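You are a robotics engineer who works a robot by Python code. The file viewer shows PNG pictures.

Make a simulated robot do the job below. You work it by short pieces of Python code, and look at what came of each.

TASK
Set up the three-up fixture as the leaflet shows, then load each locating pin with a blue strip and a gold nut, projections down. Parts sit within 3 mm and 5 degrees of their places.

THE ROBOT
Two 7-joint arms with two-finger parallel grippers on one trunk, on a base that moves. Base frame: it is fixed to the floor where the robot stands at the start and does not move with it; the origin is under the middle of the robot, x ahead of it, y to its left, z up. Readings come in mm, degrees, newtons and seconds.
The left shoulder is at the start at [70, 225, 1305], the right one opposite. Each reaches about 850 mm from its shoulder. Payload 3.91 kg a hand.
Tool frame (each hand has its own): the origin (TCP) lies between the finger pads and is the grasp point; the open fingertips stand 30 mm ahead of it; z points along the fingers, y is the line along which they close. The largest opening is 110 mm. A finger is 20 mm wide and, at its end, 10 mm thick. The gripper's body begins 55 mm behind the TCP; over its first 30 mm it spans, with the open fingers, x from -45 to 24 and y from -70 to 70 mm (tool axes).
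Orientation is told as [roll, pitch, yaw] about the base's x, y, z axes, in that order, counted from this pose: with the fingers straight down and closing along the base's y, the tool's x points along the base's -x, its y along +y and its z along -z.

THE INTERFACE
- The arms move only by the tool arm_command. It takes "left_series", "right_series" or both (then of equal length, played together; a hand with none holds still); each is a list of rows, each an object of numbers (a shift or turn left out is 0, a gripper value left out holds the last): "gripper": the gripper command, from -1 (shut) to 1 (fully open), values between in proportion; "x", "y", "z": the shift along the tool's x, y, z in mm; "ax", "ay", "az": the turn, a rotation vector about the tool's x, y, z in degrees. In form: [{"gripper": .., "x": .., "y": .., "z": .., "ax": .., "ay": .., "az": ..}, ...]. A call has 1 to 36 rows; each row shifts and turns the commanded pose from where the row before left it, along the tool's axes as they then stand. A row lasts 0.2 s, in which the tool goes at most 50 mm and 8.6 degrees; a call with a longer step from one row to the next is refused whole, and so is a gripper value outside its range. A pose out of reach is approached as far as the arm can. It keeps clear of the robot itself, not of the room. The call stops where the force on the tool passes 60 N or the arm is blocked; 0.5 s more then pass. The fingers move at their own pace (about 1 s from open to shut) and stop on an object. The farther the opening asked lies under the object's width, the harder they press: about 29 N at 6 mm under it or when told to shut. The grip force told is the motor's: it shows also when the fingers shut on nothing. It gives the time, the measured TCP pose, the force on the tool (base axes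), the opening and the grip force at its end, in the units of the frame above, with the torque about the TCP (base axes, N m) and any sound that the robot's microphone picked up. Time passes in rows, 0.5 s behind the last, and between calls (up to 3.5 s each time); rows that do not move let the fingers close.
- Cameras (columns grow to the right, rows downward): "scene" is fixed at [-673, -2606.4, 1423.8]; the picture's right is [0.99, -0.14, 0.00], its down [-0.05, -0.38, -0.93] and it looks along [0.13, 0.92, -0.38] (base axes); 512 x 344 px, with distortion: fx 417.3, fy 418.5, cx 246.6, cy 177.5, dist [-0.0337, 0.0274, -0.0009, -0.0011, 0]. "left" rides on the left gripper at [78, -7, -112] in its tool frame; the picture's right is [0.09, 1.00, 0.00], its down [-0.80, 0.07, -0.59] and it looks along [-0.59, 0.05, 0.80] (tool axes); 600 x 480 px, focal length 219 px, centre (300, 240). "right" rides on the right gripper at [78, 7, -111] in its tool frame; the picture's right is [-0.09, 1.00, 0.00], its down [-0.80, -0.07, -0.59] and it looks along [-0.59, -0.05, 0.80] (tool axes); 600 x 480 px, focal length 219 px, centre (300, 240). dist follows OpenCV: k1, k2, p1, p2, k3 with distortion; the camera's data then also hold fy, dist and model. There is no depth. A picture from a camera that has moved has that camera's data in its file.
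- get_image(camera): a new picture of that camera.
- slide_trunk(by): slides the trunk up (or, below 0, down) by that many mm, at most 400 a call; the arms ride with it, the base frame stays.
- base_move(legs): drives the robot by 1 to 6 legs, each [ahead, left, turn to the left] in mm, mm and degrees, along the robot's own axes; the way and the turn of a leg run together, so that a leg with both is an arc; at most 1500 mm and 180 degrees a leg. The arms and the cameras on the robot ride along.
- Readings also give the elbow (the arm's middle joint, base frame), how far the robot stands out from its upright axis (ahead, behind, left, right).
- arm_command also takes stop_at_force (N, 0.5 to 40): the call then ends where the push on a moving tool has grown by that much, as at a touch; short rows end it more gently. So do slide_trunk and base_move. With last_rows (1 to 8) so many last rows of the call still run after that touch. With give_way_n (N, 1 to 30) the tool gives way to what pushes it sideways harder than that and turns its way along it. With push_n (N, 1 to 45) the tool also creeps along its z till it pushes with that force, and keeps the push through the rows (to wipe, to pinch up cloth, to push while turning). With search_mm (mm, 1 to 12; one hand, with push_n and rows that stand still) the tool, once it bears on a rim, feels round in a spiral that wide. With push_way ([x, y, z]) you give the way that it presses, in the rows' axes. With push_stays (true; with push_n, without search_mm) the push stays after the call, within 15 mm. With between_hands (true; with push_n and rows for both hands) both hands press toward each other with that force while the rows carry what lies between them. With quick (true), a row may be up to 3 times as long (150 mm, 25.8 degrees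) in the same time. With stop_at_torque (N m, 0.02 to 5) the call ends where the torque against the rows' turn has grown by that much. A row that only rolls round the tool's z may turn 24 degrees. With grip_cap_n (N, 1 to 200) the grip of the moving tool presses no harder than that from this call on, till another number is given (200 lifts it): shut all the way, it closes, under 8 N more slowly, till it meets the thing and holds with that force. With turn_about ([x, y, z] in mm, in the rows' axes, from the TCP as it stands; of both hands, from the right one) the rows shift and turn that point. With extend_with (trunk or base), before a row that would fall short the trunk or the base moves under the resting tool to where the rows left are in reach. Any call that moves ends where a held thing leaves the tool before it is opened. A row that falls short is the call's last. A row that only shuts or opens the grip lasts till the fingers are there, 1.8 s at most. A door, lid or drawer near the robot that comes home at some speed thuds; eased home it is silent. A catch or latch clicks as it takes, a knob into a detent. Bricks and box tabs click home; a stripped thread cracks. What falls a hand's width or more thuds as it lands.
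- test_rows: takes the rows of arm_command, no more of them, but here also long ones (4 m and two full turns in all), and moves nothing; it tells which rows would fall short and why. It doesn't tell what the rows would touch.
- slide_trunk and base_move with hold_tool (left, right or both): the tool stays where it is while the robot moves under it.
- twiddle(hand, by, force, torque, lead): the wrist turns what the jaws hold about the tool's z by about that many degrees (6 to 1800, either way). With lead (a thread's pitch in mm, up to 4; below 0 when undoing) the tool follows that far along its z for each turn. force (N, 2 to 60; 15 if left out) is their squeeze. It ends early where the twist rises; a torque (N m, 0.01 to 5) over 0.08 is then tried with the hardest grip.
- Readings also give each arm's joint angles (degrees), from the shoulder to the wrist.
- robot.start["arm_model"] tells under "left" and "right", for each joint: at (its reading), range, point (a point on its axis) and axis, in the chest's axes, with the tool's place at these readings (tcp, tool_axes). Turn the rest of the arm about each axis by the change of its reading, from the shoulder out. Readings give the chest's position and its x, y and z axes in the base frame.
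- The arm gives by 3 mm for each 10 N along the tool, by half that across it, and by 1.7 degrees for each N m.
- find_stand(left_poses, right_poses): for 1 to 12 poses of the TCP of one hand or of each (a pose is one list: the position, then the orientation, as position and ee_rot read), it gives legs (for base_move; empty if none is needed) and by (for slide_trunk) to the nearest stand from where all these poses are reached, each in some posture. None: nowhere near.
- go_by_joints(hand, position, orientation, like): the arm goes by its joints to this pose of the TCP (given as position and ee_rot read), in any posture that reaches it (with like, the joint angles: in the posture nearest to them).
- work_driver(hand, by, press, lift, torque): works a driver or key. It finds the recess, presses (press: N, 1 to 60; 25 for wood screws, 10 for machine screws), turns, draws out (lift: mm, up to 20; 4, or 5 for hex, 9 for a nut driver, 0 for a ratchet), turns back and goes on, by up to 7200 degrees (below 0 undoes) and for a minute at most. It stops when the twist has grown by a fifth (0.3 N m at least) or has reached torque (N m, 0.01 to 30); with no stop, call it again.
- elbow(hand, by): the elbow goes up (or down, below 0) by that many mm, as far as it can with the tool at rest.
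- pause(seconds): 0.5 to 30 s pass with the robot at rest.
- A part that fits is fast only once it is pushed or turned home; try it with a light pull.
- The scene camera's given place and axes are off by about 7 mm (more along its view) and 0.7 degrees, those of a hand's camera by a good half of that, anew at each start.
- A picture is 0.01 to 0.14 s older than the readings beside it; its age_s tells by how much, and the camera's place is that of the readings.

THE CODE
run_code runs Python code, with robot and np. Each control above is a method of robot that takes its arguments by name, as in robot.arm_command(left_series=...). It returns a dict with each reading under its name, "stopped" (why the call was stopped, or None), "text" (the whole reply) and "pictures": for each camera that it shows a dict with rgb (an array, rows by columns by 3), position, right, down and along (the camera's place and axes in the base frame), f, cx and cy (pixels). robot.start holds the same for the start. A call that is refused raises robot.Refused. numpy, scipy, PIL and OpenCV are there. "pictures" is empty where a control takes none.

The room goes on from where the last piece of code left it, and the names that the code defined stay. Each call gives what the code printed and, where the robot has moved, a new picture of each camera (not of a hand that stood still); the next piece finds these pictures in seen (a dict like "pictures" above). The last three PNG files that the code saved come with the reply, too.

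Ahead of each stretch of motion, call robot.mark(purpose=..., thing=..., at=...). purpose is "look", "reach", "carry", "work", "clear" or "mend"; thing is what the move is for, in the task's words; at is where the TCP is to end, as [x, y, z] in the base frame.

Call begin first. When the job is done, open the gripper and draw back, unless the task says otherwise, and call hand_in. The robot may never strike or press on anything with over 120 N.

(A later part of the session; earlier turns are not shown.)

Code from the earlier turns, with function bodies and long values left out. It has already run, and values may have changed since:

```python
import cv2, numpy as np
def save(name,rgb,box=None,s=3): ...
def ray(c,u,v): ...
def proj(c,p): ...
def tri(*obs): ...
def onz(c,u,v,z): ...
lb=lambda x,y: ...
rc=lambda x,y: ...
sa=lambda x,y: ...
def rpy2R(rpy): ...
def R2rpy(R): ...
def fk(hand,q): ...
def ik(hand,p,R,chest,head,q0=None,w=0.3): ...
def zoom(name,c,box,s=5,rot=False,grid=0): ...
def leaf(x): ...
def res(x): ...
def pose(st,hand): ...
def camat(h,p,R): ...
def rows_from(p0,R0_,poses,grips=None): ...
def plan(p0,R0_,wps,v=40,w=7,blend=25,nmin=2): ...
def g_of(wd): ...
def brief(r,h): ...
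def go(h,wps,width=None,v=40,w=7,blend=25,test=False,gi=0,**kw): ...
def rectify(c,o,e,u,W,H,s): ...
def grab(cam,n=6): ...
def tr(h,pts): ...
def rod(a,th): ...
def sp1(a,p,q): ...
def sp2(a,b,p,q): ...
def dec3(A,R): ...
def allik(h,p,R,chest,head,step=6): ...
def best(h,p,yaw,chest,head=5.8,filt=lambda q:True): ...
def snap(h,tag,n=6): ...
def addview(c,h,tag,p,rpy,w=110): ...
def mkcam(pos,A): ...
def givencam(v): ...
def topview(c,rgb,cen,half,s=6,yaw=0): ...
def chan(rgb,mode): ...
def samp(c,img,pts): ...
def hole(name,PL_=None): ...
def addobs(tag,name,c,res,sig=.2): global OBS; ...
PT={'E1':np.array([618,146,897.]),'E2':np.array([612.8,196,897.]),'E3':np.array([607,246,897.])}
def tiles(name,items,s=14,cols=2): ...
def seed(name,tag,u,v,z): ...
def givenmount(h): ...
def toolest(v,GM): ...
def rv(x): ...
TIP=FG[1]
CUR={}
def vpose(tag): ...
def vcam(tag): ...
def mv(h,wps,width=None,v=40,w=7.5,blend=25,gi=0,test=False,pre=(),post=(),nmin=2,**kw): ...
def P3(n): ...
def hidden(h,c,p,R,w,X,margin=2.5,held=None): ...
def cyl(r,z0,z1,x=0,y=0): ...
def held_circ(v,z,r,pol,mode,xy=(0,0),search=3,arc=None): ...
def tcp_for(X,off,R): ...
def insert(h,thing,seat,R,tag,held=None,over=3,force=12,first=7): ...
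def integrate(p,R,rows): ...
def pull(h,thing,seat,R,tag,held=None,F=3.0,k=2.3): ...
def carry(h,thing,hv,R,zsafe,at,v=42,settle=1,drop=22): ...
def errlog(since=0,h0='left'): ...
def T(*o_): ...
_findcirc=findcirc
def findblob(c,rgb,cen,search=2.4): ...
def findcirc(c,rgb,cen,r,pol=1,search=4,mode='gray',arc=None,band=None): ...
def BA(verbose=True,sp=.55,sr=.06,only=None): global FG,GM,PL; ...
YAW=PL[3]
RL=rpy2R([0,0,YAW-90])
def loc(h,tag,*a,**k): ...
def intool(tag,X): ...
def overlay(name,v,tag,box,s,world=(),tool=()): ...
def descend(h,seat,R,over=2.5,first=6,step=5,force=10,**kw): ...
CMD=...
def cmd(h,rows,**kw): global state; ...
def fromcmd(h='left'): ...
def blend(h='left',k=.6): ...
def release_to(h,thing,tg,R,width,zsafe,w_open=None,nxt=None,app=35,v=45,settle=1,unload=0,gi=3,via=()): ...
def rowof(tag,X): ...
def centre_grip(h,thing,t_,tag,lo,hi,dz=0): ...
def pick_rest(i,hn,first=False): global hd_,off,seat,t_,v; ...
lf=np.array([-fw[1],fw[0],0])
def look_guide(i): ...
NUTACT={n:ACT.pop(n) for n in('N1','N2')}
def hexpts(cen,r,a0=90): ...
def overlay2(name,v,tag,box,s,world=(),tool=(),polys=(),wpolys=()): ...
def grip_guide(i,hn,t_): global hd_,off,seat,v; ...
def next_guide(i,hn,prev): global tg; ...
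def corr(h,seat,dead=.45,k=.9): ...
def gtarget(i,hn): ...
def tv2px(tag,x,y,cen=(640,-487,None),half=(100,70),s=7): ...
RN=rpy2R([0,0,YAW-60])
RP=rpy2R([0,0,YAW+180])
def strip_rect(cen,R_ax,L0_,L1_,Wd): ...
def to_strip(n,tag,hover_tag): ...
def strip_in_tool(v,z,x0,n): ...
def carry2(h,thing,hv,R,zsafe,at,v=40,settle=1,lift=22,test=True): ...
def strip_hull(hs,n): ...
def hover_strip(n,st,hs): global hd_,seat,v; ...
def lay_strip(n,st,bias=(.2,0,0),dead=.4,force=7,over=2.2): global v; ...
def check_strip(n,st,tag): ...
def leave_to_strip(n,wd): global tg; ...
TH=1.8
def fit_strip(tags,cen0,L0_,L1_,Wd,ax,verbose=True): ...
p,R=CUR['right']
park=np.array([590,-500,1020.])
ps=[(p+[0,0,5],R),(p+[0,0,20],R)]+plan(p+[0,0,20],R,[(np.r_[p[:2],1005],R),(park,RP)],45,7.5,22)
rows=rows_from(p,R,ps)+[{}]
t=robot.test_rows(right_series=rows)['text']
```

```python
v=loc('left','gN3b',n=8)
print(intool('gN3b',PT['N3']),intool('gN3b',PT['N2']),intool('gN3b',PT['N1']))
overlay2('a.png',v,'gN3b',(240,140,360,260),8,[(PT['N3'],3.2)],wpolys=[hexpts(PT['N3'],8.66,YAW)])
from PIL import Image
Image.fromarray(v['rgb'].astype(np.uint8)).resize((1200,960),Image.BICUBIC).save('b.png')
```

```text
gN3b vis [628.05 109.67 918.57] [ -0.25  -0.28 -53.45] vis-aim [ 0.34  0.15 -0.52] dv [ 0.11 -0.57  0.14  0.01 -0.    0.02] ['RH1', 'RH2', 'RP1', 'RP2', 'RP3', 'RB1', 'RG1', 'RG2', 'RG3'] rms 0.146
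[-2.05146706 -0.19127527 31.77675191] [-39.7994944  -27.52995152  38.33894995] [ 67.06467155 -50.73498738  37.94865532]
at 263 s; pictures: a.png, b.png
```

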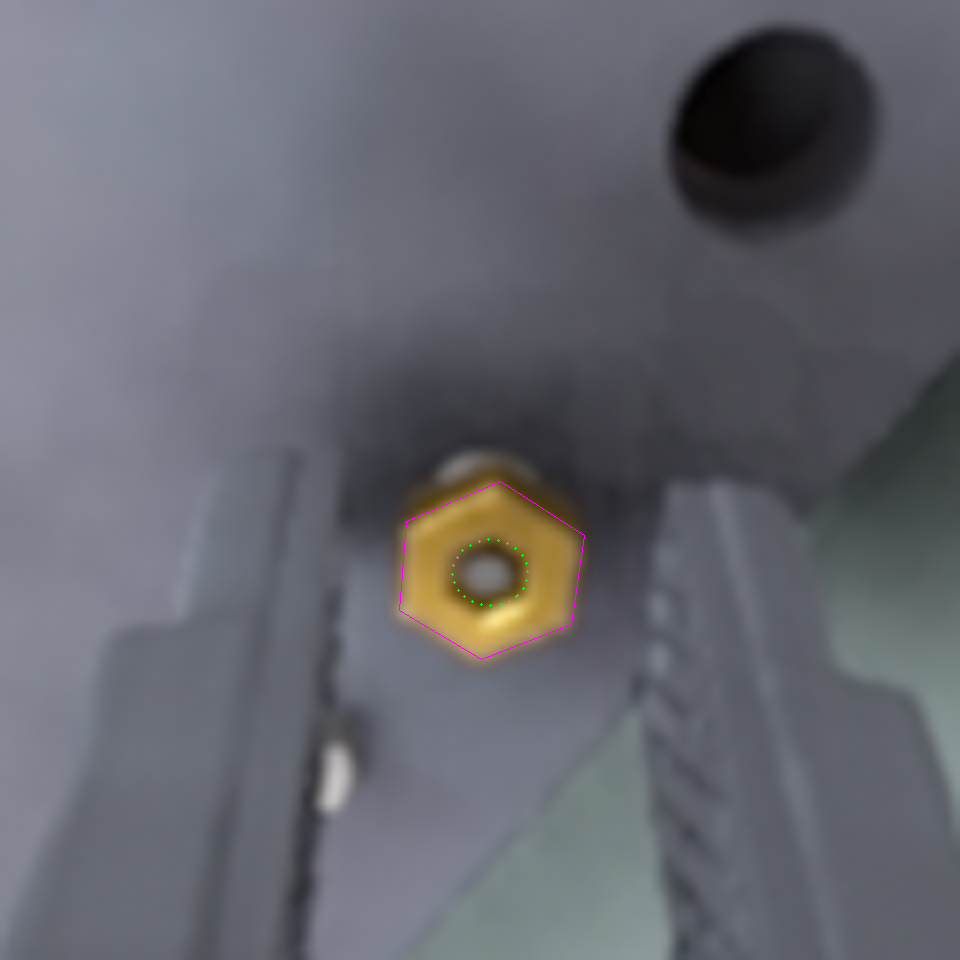

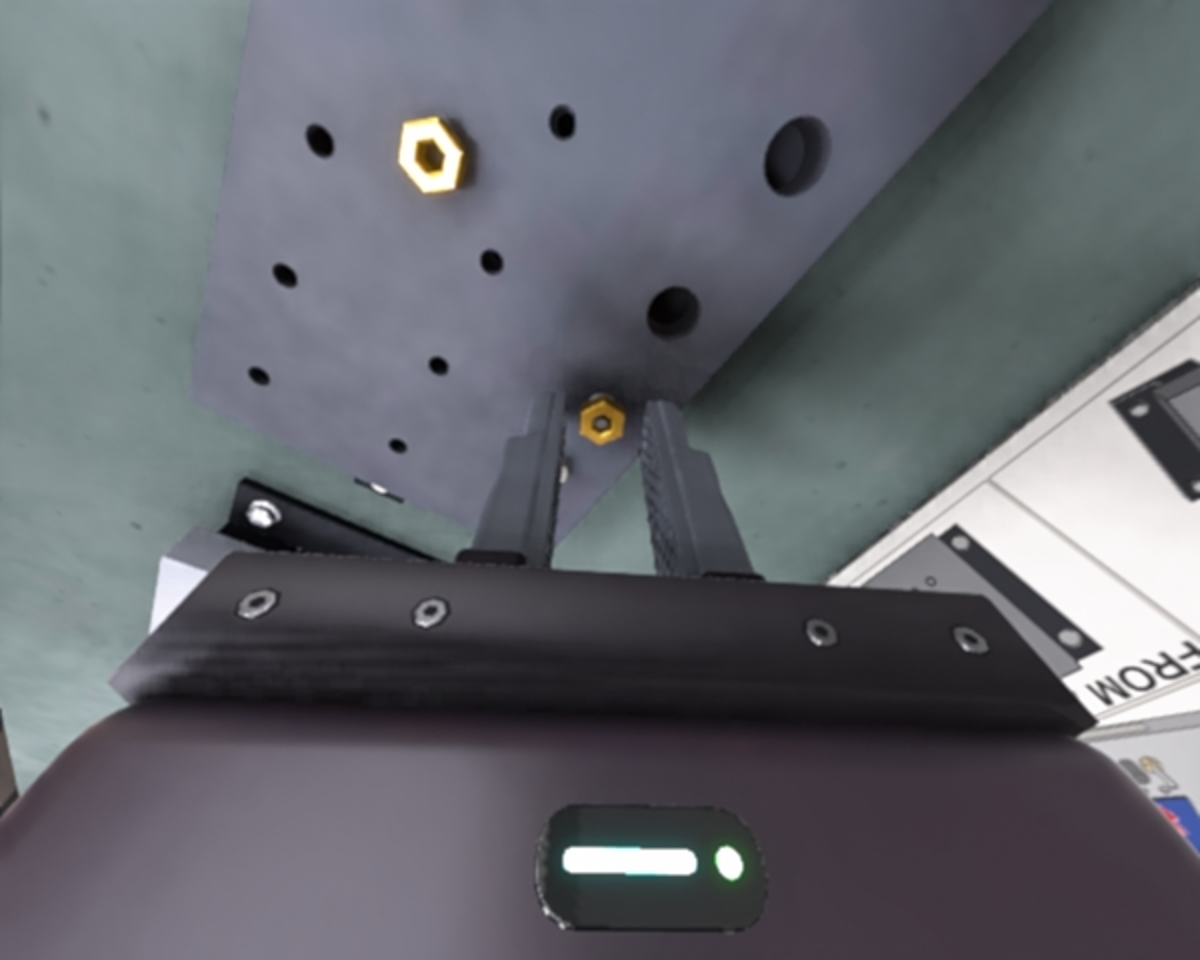

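```python
tg=np.r_[PT['N3'][:2],881.3+TIP]
robot.mark(purpose="reach",thing="gold nut",at=np.round(tg).tolist())
r=cmd('left',[{'x':-.5,'z':3},{'x':-.5,'z':4.5},{'z':2.3},{}],stop_at_force=8)
v=loc('left','gN3c',n=8);t_=intool('gN3c',PT['N3']);print(t_, 'tips',CUR['left'][0][2]-TIP)
overlay2('a.png',v,'gN3c',(240,140,360,260),8,[(PT['N3'],3.2)],wpolys=[hexpts(PT['N3'],8.66,YAW)])
```

```text
t 264.1 l p [627.9, 107.8, 908.7] [-0.3, -0.3, -53.5] F [-0.2, 0.6, 0.8] w 24.3 gf 0.0  
gN3c vis [628.47 107.86 908.77] [ -0.26  -0.3  -53.45] vis-aim [ 0.42 -1.81 -9.79] dv [ 0.02 -1.21  0.13  0.01  0.01  0.02] ['RH1', 'RH2', 'RP1', 'RP2', 'RP3', 'RB1', 'RG1', 'RG2', 'RG3'] rms 0.11599999999999999
[-0.38834702  0.50531402 21.97515247] tips 881.5014521348398
at 264 s; pictures: scene, left, a.png
```

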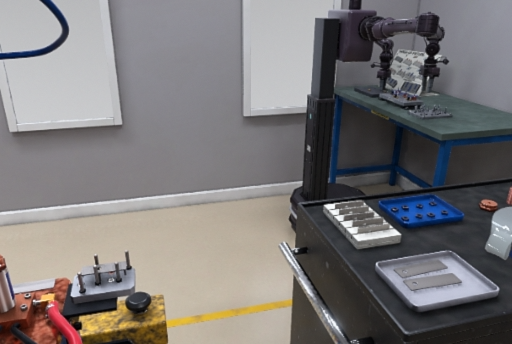

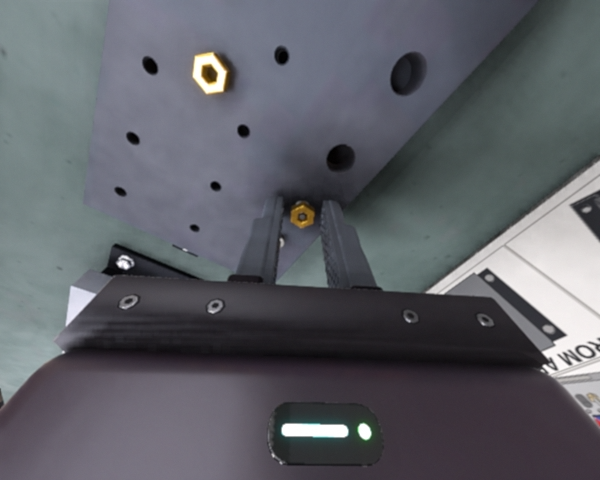

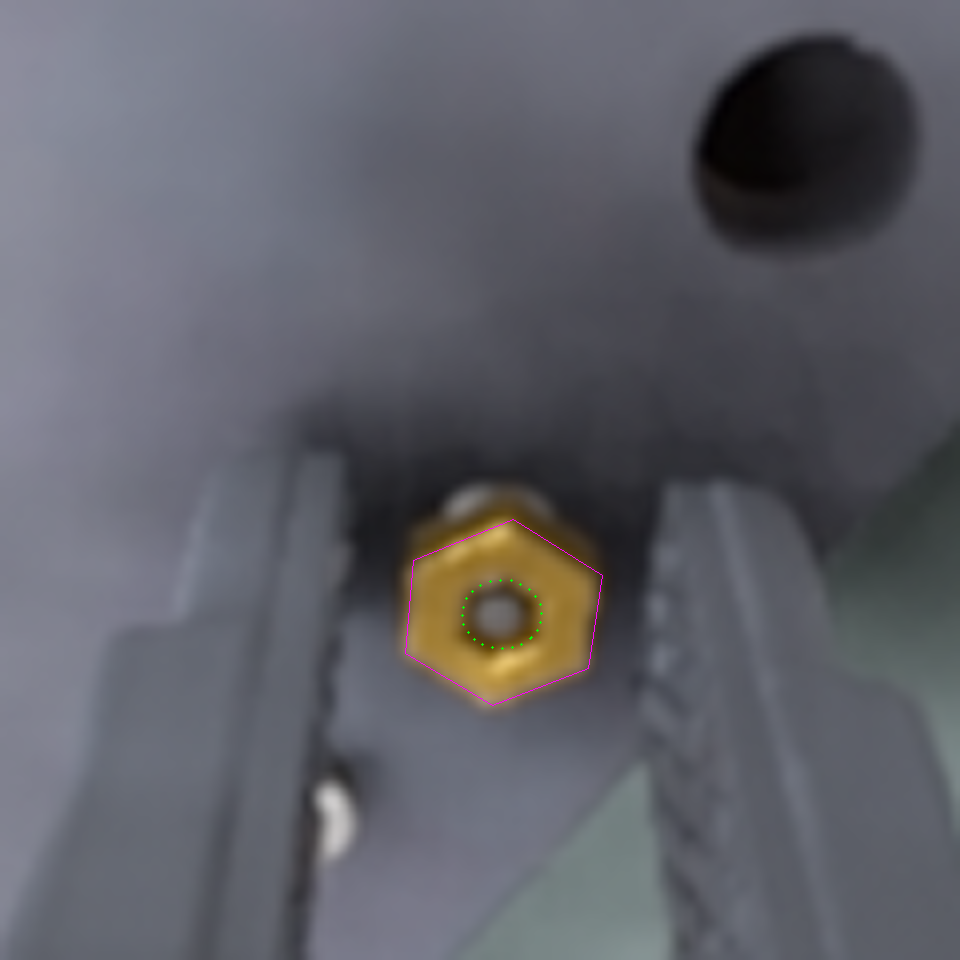

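```python
v=centre_grip('left','gold nut',t_*[1,.9,1],'cN3',11,17)
t_=intool('cN3',PT['N3']);print(t_)
def nut_in_tool(v,z,xy=(0,0),a0=0):
    """outline of the gold nut's top face in tool axes: fit a hexagon to the yellow edge on the sides where top face meets background, and bore"""
    c=mkcam(*MOUNT[v['hand']]);a=np.asarray(v['rgb'],float);img=a[...,0]-a[...,2]
    out=[]
    for rr,pol in((3.2,1),):
        f=_findcirc(c,np.repeat(a[...,:1],3,2),[xy[0],xy[1],z],rr,pol,2.0,'gray',None,None);out.append(f)
    return out[0]
print(nut_in_tool(v,t_[2],t_[:2]))
overlay2('a.png',v,'cN3',(260,175,340,255),12,[],[(t_,3.2)],[hexpts(t_,8.66,0)])
```

```text
t 264.9 l p [628.8, 108.5, 907.5] [-0.3, -0.3, -53.5] F [0.3, -0.4, -0.1] w 15.8 gf 28.9  
cN3 vis [628.38 108.   908.03] [ -0.29  -0.32 -53.45] vis-aim [-0.09  0.14 -0.74] dv [-0.26 -0.31  0.26  0.04  0.    0.02] ['RH1', 'RH2', 'RP1', 'RP2', 'RP3', 'RB1', 'RG1', 'RG2', 'RG3'] rms 0.142
[-0.54891356  0.50043719 21.23159542]
(array([-0.86491449,  0.15773919, 21.23159542]), np.float64(3.3465998762495004), 0.17211014662091892, 47.41030936988432)
at 265 s; pictures: scene, left, a.png
```

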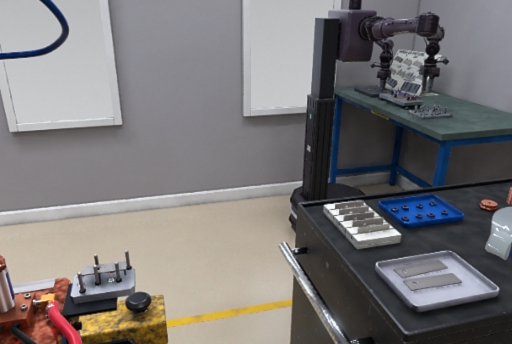

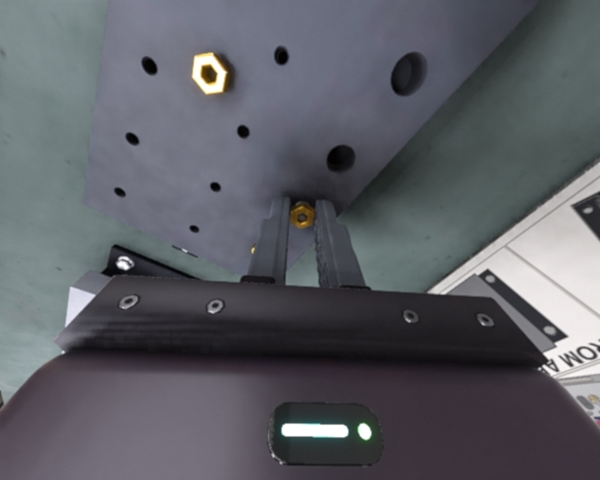

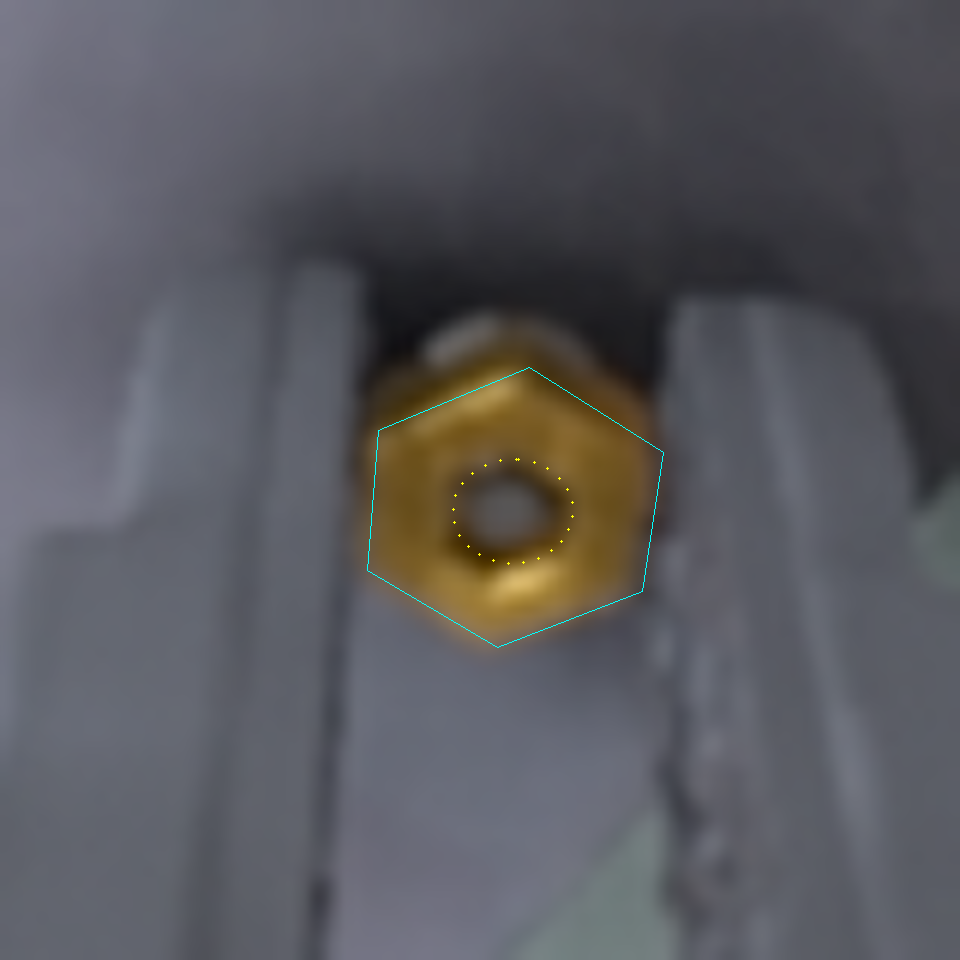

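```python
nt=np.array([-.8,.12,21.25]);NH=7.1
def nut_seat(st,nt,R):return tcp_for(PT['F'+st]+[0,0,TH-.2+NH],nt,R)
def nut_held(nt):return np.array([np.array(nt)+[10*np.cos(a),10*np.sin(a),dz] for a in np.radians(np.arange(0,360,30)) for dz in(0,8)])
seat=nut_seat('3',nt,RN);hd_=nut_held(nt);print(seat)
for k in'lr':print((RN.T@(hole('a3'+k)-seat)).round(1))
hv=seat+[0,0,27.5]
r=carry2('left','gold nut',hv,RN,995,seat,v=45,lift=18)
v=loc('left','hN3',held=hd_,n=8);print(CUR['left'][0]-seat)
print(nut_in_tool(v,nt[2],nt[:2]))
overlay2('a.png',v,'hN3',(240,140,360,260),8,[(PT['F3']+[0,0,23.7],1),(PT['F3']+[0,0,TH],4.1)]+[(hole('a3'+k)+[0,0,37],1.5) for k in'lr'],[(nt,3.2)],[hexpts(nt,9,0)])
```

```text
[ 655.72531732 -265.96139209  943.69580105]
[ 32.4 -22.3  51.9]
[  2.1 -39.8  51.9]
t 268.7 l p [653.4, -264.3, 972.3] [-0.3, -0.3, -53.5] F [-0.7, 0.3, -0.4] w 15.8 gf 28.7  
hN3 vis [ 653.09 -263.96  971.63] [ -0.3   -0.31 -53.5 ] vis-aim [-2.63  2.    0.43] dv [-0.48 -0.11  0.19 -0.    0.01 -0.  ] ['a2r', 'b3l', 'b3m', 'b3r'] rms 0.024
[-2.63442121  1.99981628 27.93240606]
(array([-3.651559  , -3.03835965, 21.25      ]), np.float64(3.370817084358678), 0.35291873053267714, 53.00205803420062)
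at 269 s; pictures: scene, left, a.png
```

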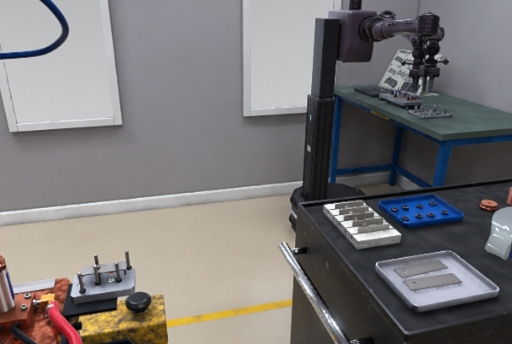

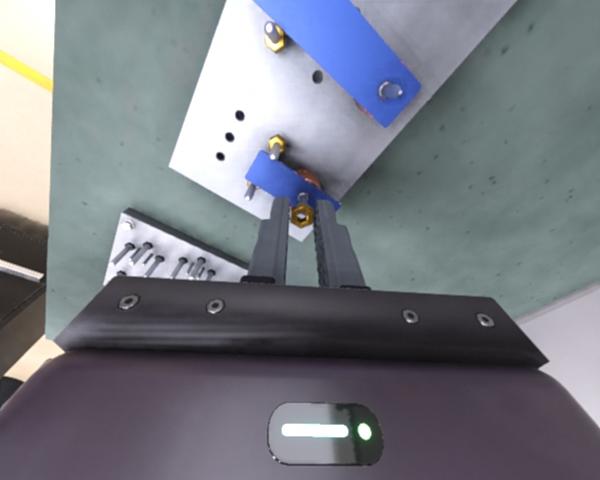

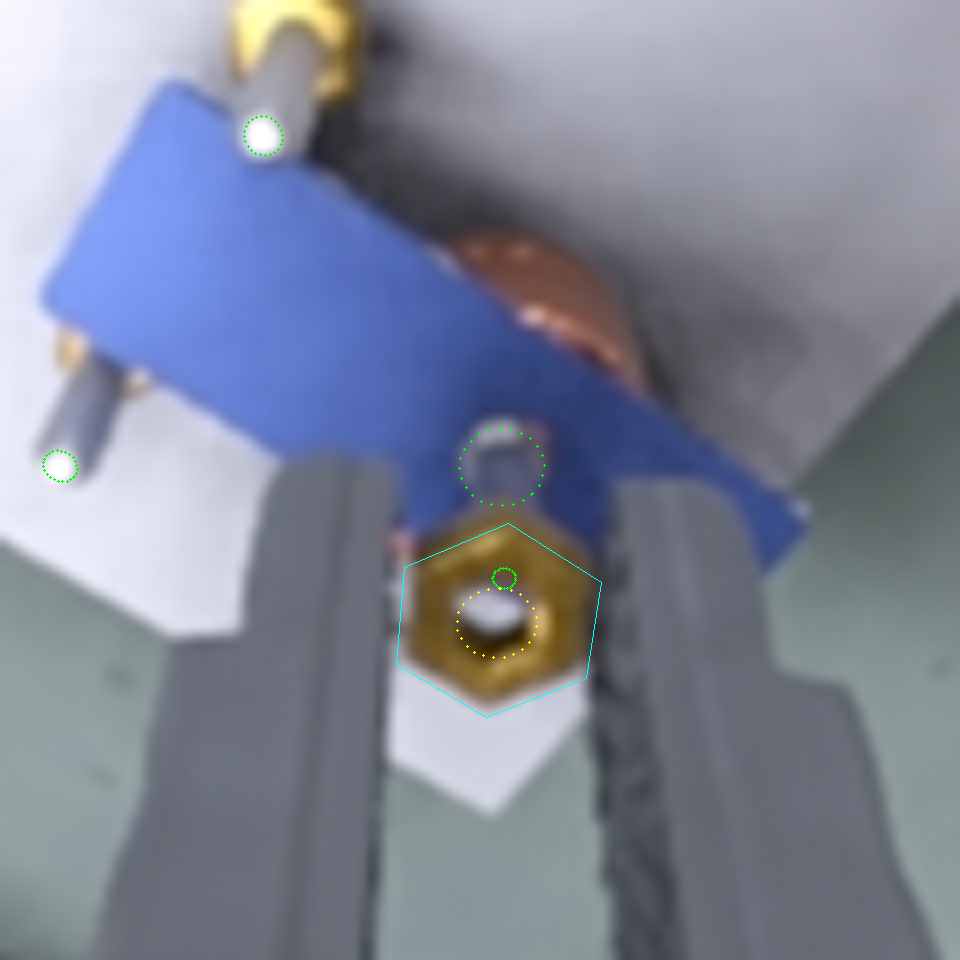

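```python
nt=np.array([-.75,-.05,21.25]);seat=nut_seat('3',nt,RN)
def nudge(h,seat,R,dz,dead=.6):
    corr(h,seat,dead);p,R0_=CUR[h]
    return cmd(h,rows_from(p,R0_,[(np.r_[(p[:2]+seat[:2])/2,p[2]-dz/2],R),(np.r_[seat[:2],p[2]-dz],R)])+[{}])
def show_nut(v,tag,st,nt,a0=0):
    g=('a' if st!='2' else 'b')+st
    overlay2('a.png',v,tag,(240,140,360,260),8,[(PT['F'+st]+[0,0,23.7],1),(PT['F'+st]+[0,0,TH],4.1)]+[(hole(g+k)+[0,0,37],1.5) for k in'lr'],[(nt,3.2)],[hexpts(nt,8.8,a0)])
robot.mark(purpose="carry",thing="gold nut",at=np.round(seat).tolist())
nudge('left',seat,RN,3)
v=loc('left','hN3b',held=hd_,n=8);print(CUR['left'][0]-seat)
show_nut(v,'hN3b','3',nt)
```

```text
corr [ 2.8  -1.94] -> [ 2.08 -1.44]
t 270.2 l p [656.3, -263.8, 970.1] [0.0, 0.1, -53.5] F [0.0, 0.0, 0.5] w 15.8 gf 28.5  
hN3b vis [ 655.18 -263.52  969.9 ] [ 1.000e-02  1.000e-01 -5.349e+01] vis-aim [ 1.36  0.94 -1.73] dv [-0.49 -0.05 -0.28 -0.    0.    0.02] ['a2r', 'b3l', 'b3m', 'b3r'] rms 0.042
[-0.71439503  2.37577343 26.20155042]
at 270 s; pictures: scene, a.png
```

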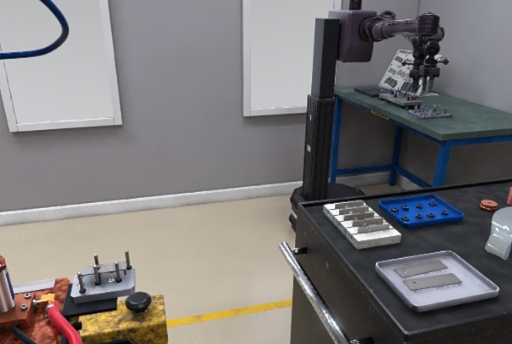

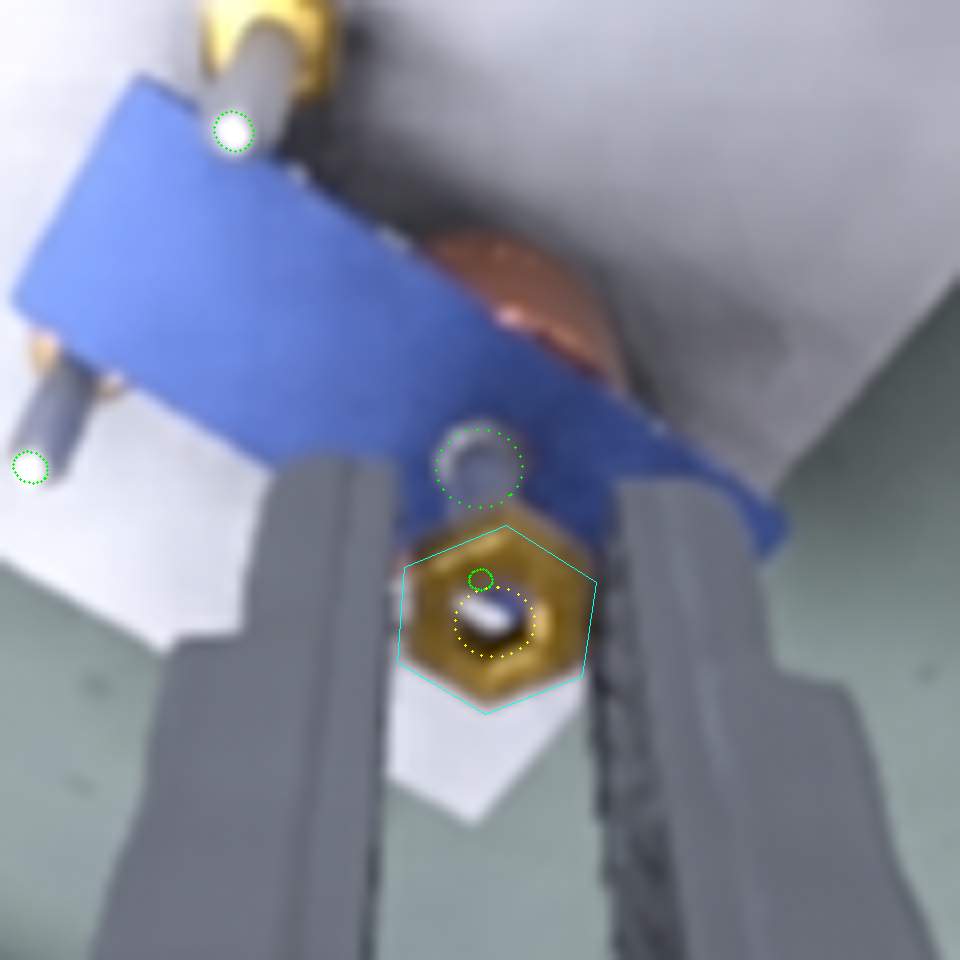

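```python
nudge('left',seat,RN,2,dead=.3)
v=loc('left','hN3c',held=hd_,n=8);print(CUR['left'][0]-seat)
show_nut(v,'hN3c','3',nt)
```

```text
corr [ 0.71 -2.38] -> [ 0.57 -1.88]
t 270.9 l p [656.8, -266.0, 967.6] [0.0, 0.2, -53.5] F [-0.2, 0.6, 0.2] w 15.8 gf 29.0  
hN3c vis [ 656.21 -266.06  968.09] [ 2.000e-02  2.000e-01 -5.349e+01] vis-aim [ 0.88 -2.03 -1.8 ] dv [-0.42 -0.42  0.33 -0.01  0.01  0.01] ['a2r', 'b3l', 'b3m', 'b3r'] rms 0.042
[ 0.31744084 -0.1551598  24.39752137]
at 271 s; pictures: scene, a.png
```

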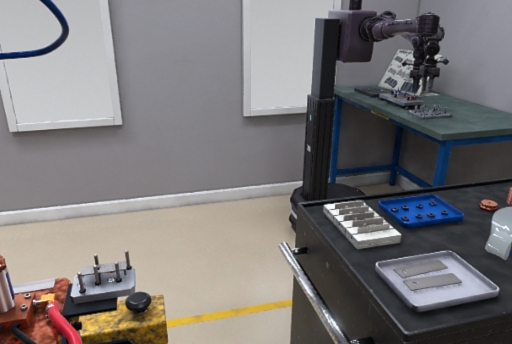

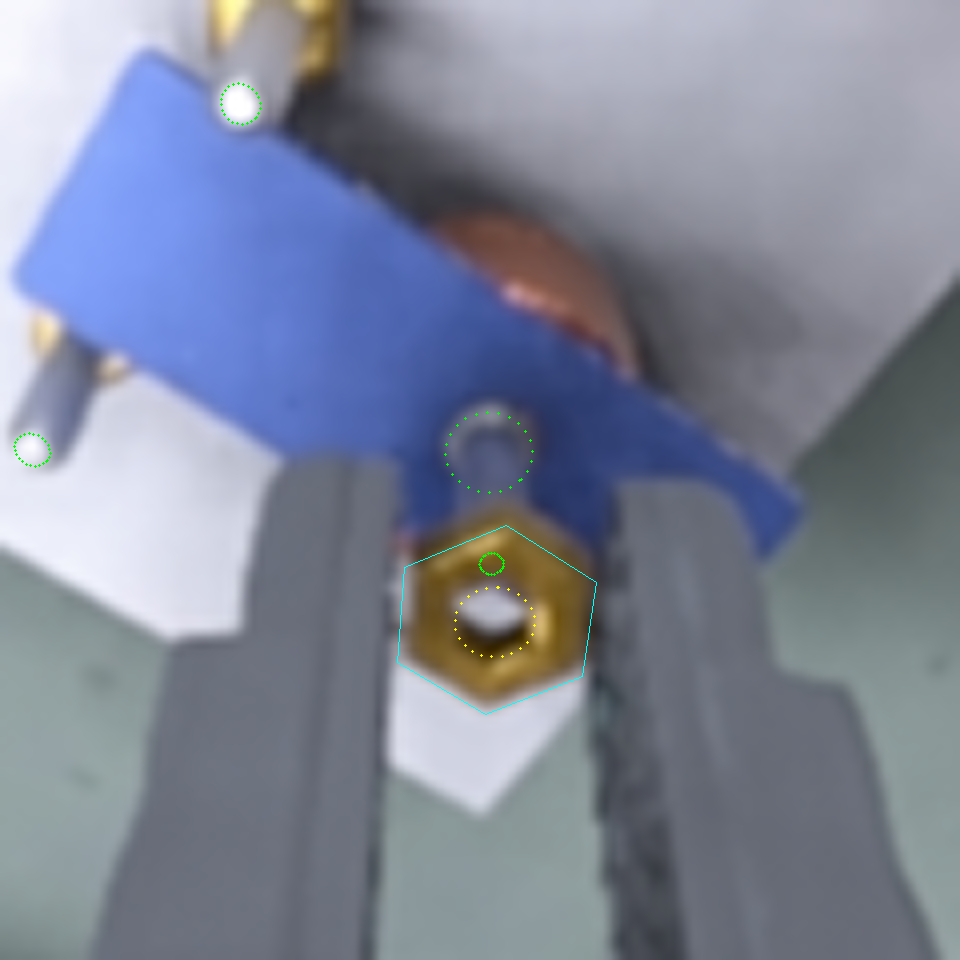

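```python
corr('left',seat,.4)
r=descend('left',seat,RN,over=2,first=3,step=4,force=6)
v=loc('left','iN3',held=hd_,n=8);print(CUR['left'][0]-seat)
show_nut(v,'iN3','3',nt)
```

```text
corr [-0.32  0.16] -> [-0.  0.]
t 273.4 l p [656.0, -267.2, 945.1] [0.0, -0.4, -53.5] F [-1.4, 2.3, 0.1] w 15.8 gf 28.6 >> stopped in row 8 (left hand): the force on the tool changed by as much as was asked; the commanded pose now lies on the row's line, as far along as the tool got
iN3 vis [ 656.09 -266.57  944.18] [ 1.000e-02 -3.500e-01 -5.351e+01] vis-aim [ 0.09  0.63 -0.92] dv [-0.37 -0.05 -0.3  -0.    0.    0.01] ['a2r', 'b3l', 'b3m', 'b3r'] rms 0.05
[ 0.19897169 -0.66903298  0.48820113]
at 273 s; pictures: scene, left, a.png
```

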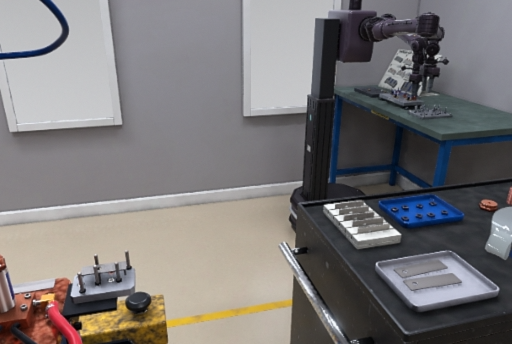

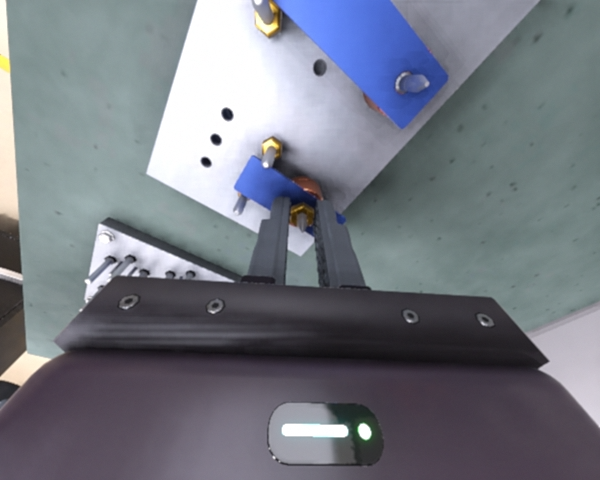

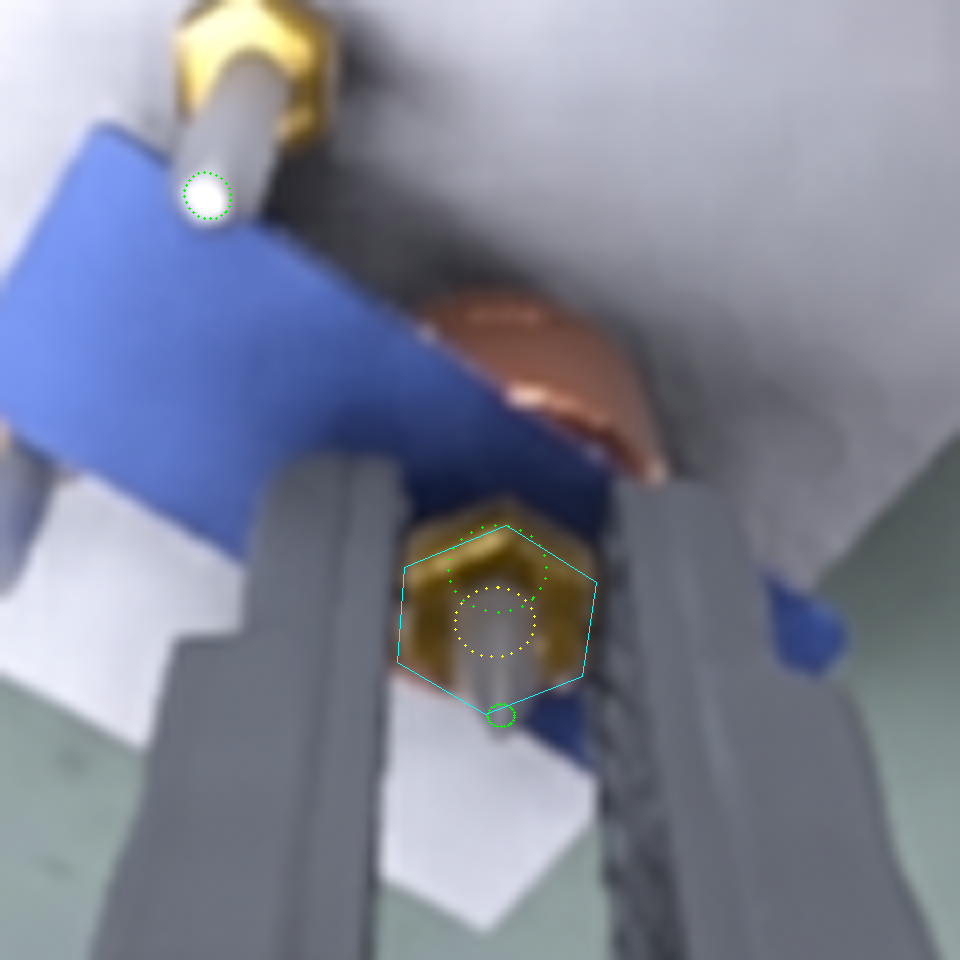

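```python
def free_nut(st,tag,w=25,name='b.png'):
    p=CMD['left'][0];robot.mark(purpose="clear",thing="gold nut",at=np.round(np.r_[p[:2],990]).tolist())
    cmd('left',[{'gripper':g_of(w)}]);v=loc('left',tag,held=hd_,n=8);g=('a' if st!='2' else 'b')+st
    top=PT['F'+st]+[0,0,TH-.2+NH]
    overlay2(name,v,tag,(240,140,360,260),8,[(PT['F'+st]+[0,0,23.7],1),(top,3.2)]+[(hole(g+k)+[0,0,37],1.5) for k in'lr'],wpolys=[hexpts(top,8.8,YAW)])
def go_on(h,thing,tg,R,zsafe,app=30,v=45,purpose="reach",gr=None):
    robot.mark(purpose=purpose,thing=thing,at=np.round(tg).tolist())
    p,R0_=CMD[h];p2=p+[0,0,22]
    ps=[(p+[0,0,6],R0_),(p2,R0_)]+plan(p2,R0_,[(np.r_[p[:2],zsafe],R0_),(np.r_[tg[:2],max(zsafe,tg[2]+app)],R),(tg+[0,0,7],R)],v,7.5,22)+[(tg+[0,0,2.5],R),(tg,R)]
    rows=rows_from(p,R0_,ps)+[{}]
    t=robot.test_rows(**{h+'_series':rows})['text']
    if 'every row' not in t:print(t);raise SystemError('reach')
    r=cmd(h,rows);CUR[h]=CMD[h];return r
free_nut('3','oN3')
print(CMD['left'][0],CUR['left'][0],R2rpy(CMD['left'][1]))
tg=np.r_[PT['N2'][:2]-1.0*lf[:2],892.5+TIP]
r=go_on('left','gold nut',tg+[1.5,0,1],RL,992)
v=loc('left','gN2',n=8);print(CUR['left'][0]-tg, intool('gN2',PT['N2']))
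overlay2('a.png',v,'gN2',(240,140,360,260),8,[(PT['N2'],3.2),(np.array([632.7,75.9,879.4]),5),(np.array([636.3,44.1,879.4]),5)],wpolys=[hexpts(PT['N2'],8.8,YAW)])
```

```text
t 274.2 l p [656.3, -268.1, 944.5] [0.1, -0.2, -53.6] F [0.6, -0.2, 2.5] w 24.7 gf 0.2  
oN3 vis [ 656.43 -267.94  944.23] [  0.1   -0.16 -53.56] vis-aim [ 0.34 -1.37  0.04] dv [-0.51  0.07  0.07  0.    0.01  0.04] ['a2r', 'b3l', 'b3m', 'b3r'] rms 0.05600000000000001
[ 658.46723745 -269.16741785  945.05652174] [ 656.42937664 -267.93786548  944.22718179] [ 2.68304380e-01  1.43565437e-02 -5.36200271e+01]
t 277.7 l p [627.8, 62.2, 917.1] [-0.1, -0.4, -83.3] F [0.2, -0.1, 0.3] w 24.8 gf 0.1  
gN2 vis [628.26  62.28 917.22] [-7.000e-02 -4.100e-01 -8.327e+01] vis-aim [-2.97  2.22 -3.56] dv [ 0.32 -0.44 -0.15  0.01 -0.03  0.08] ['RH1', 'RP2', 'RP3', 'RG1', 'RG2', 'RG3'] rms 0.144
[-1.46574469  2.22254257 -2.55521856] [-1.11803146  1.24548439 36.68521295]
at 278 s; pictures: scene, left, b.png, a.png
```

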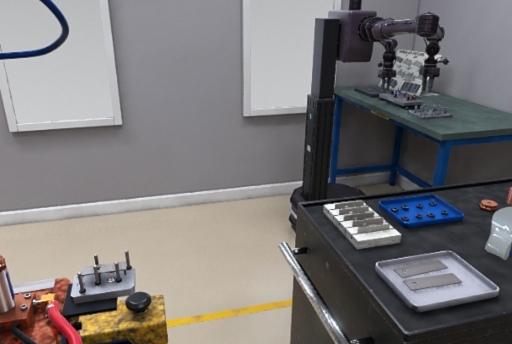

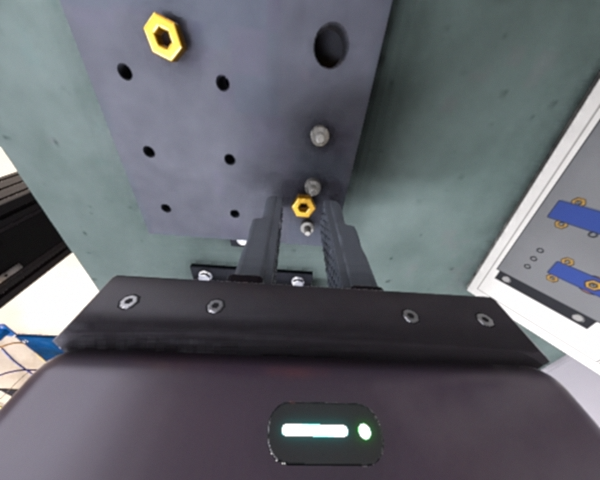

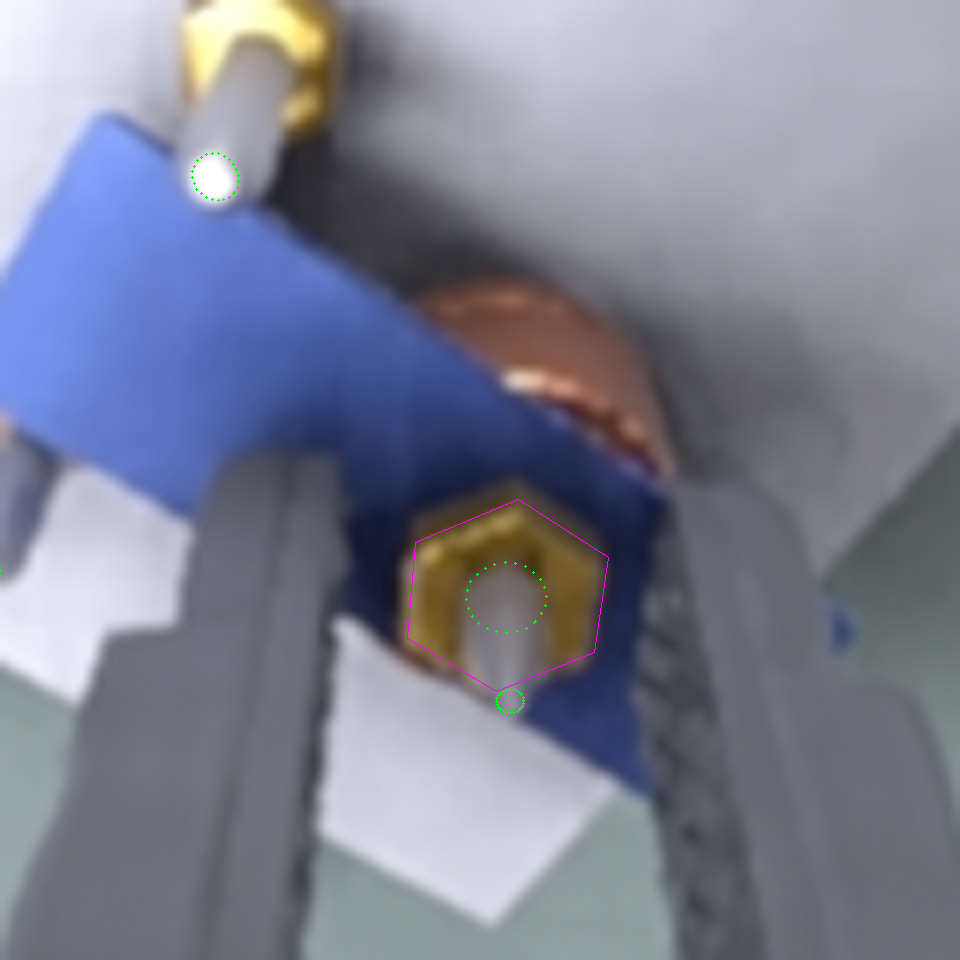

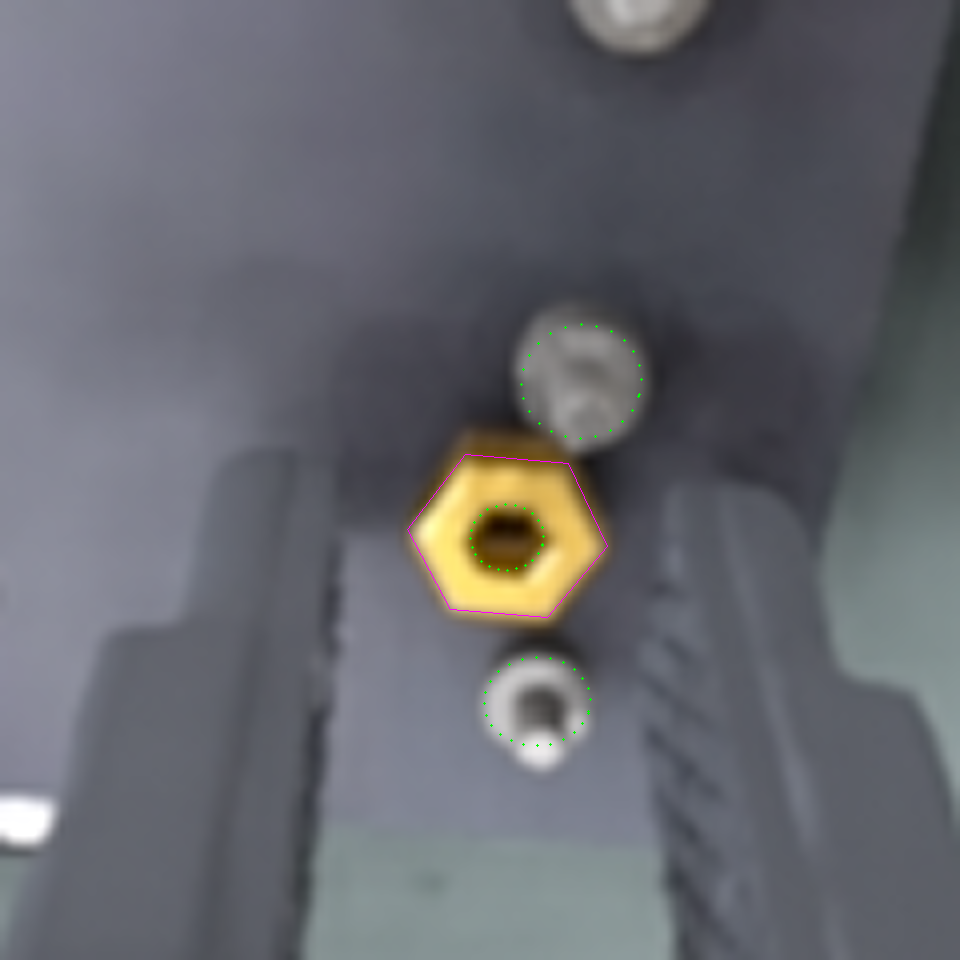

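```python
tg=np.r_[PT['N2'][:2]-1.3*lf[:2],875.7+TIP]
robot.mark(purpose="reach",thing="gold nut",at=np.round(tg).tolist())
corr('left',tg,.3);p,R=CUR['left']
ps=[(np.r_[(p[:2]+tg[:2])/2,p[2]-1],RL),(np.r_[tg[:2],p[2]-3],RL),(np.r_[tg[:2],p[2]-7],RL),(tg+[0,0,3],RL),(tg,RL)]
r=cmd('left',rows_from(p,R,ps)+[{}],stop_at_force=6)
v=loc('left','gN2b',n=8);t_=intool('gN2b',PT['N2']);print(CUR['left'][0]-tg,t_,[intool('gN2b',np.array(q)).round(1) for q in([632.7,75.9,879.4],[636.3,44.1,879.4])])
overlay2('a.png',v,'gN2b',(240,140,360,260),8,[(PT['N2'],3.2),(np.array([632.7,75.9,879.4]),5),(np.array([636.3,44.1,879.4]),5)],wpolys=[hexpts(PT['N2'],8.8,YAW)])
```

```text
corr [ 1.5  -2.52] -> [ 1.21 -2.04]
t 279.0 l p [630.1, 59.6, 903.5] [0.0, 0.0, -83.9] F [0.8, -0.8, 0.5] w 24.8 gf 0.0  
gN2b vis [630.47  60.35 903.46] [ 3.000e-02  3.000e-02 -8.374e+01] vis-aim [  1.92  -1.45 -13.76] dv [-0.02 -0.19 -0.26  0.   -0.04  0.11] ['RH1', 'RP2', 'RP3', 'RG1', 'RG2', 'RG3'] rms 0.194
[0.70625227 0.58490685 0.48344257] [ 0.78284504 -0.78170892 22.91658227] [array([15.2,  3.9, 24.1]), array([-16.8,   4. ,  24. ])]
at 279 s; pictures: scene, left, a.png
```

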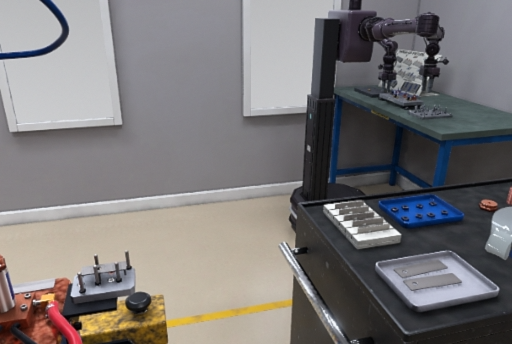

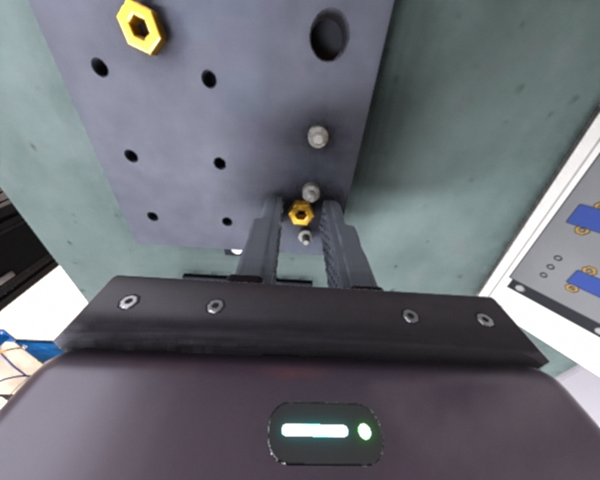

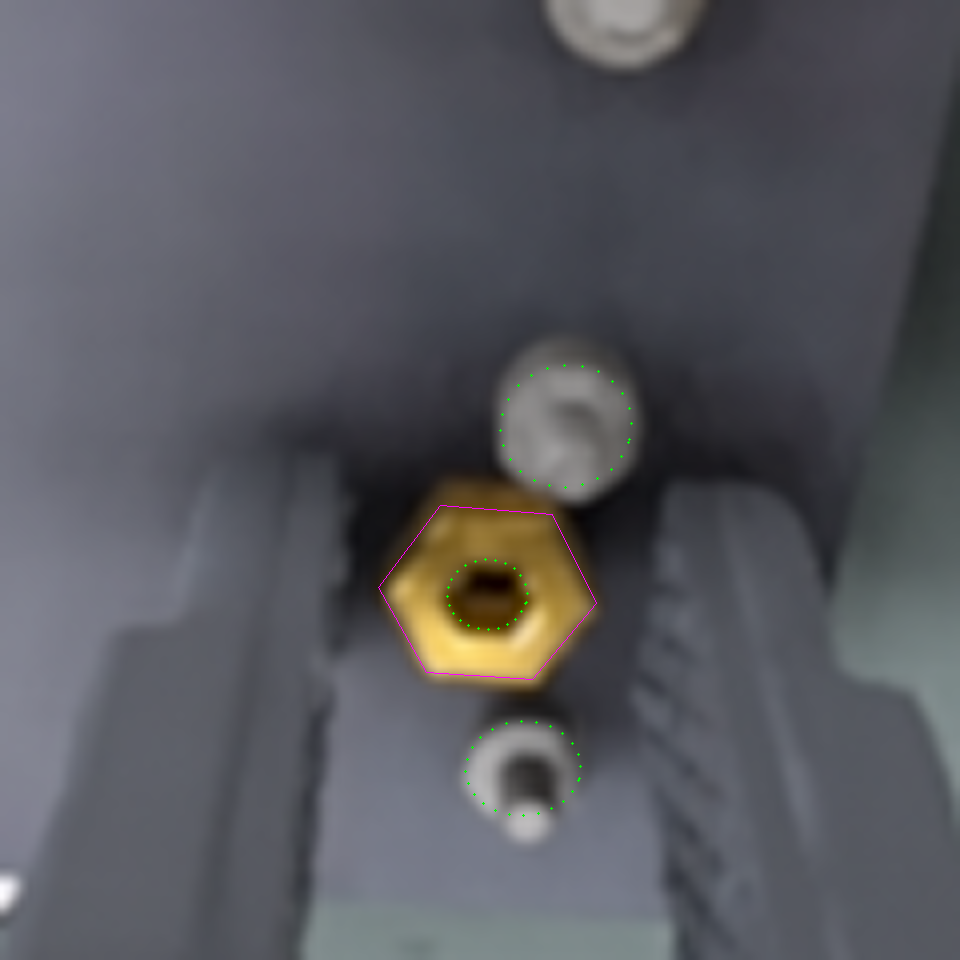

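```python
robot.mark(purpose="reach",thing="gold nut",at=np.round(CUR['left'][0]-[0,0,.8]).tolist())
r=cmd('left',[{'z':.7},{'gripper':-1}])
v=loc('left','cN2',n=8);t_=intool('cN2',PT['N2']);print(t_)
f=nut_in_tool(v,t_[2],(t_[0],0));print(f)
overlay2('a.png',v,'cN2',(260,175,340,255),12,[],[(f[0],3.2)],[hexpts(f[0],8.8,30)])
```

```text
t 279.9 l p [630.2, 59.4, 904.0] [-0.2, 0.2, -83.9] F [0.1, 0.0, -0.3] w 13.9 gf 28.7  
cN2 vis [630.53  60.17 903.76] [ -0.09   0.15 -83.74] vis-aim [ 0.06 -0.18  0.31] dv [ 0.08 -0.26 -0.37  0.   -0.05  0.12] ['RH1', 'RP1', 'RP2', 'RP3', 'RG1', 'RG2', 'RG3'] rms 0.22599999999999998
[ 0.91960357 -0.77942394 23.22596904]
(array([2.19415202e-01, 1.97386606e-02, 2.32259690e+01]), np.float64(3.368082071785232), 0.28748371085609126, 91.75784726561876)
at 280 s; pictures: scene, left, a.png
```

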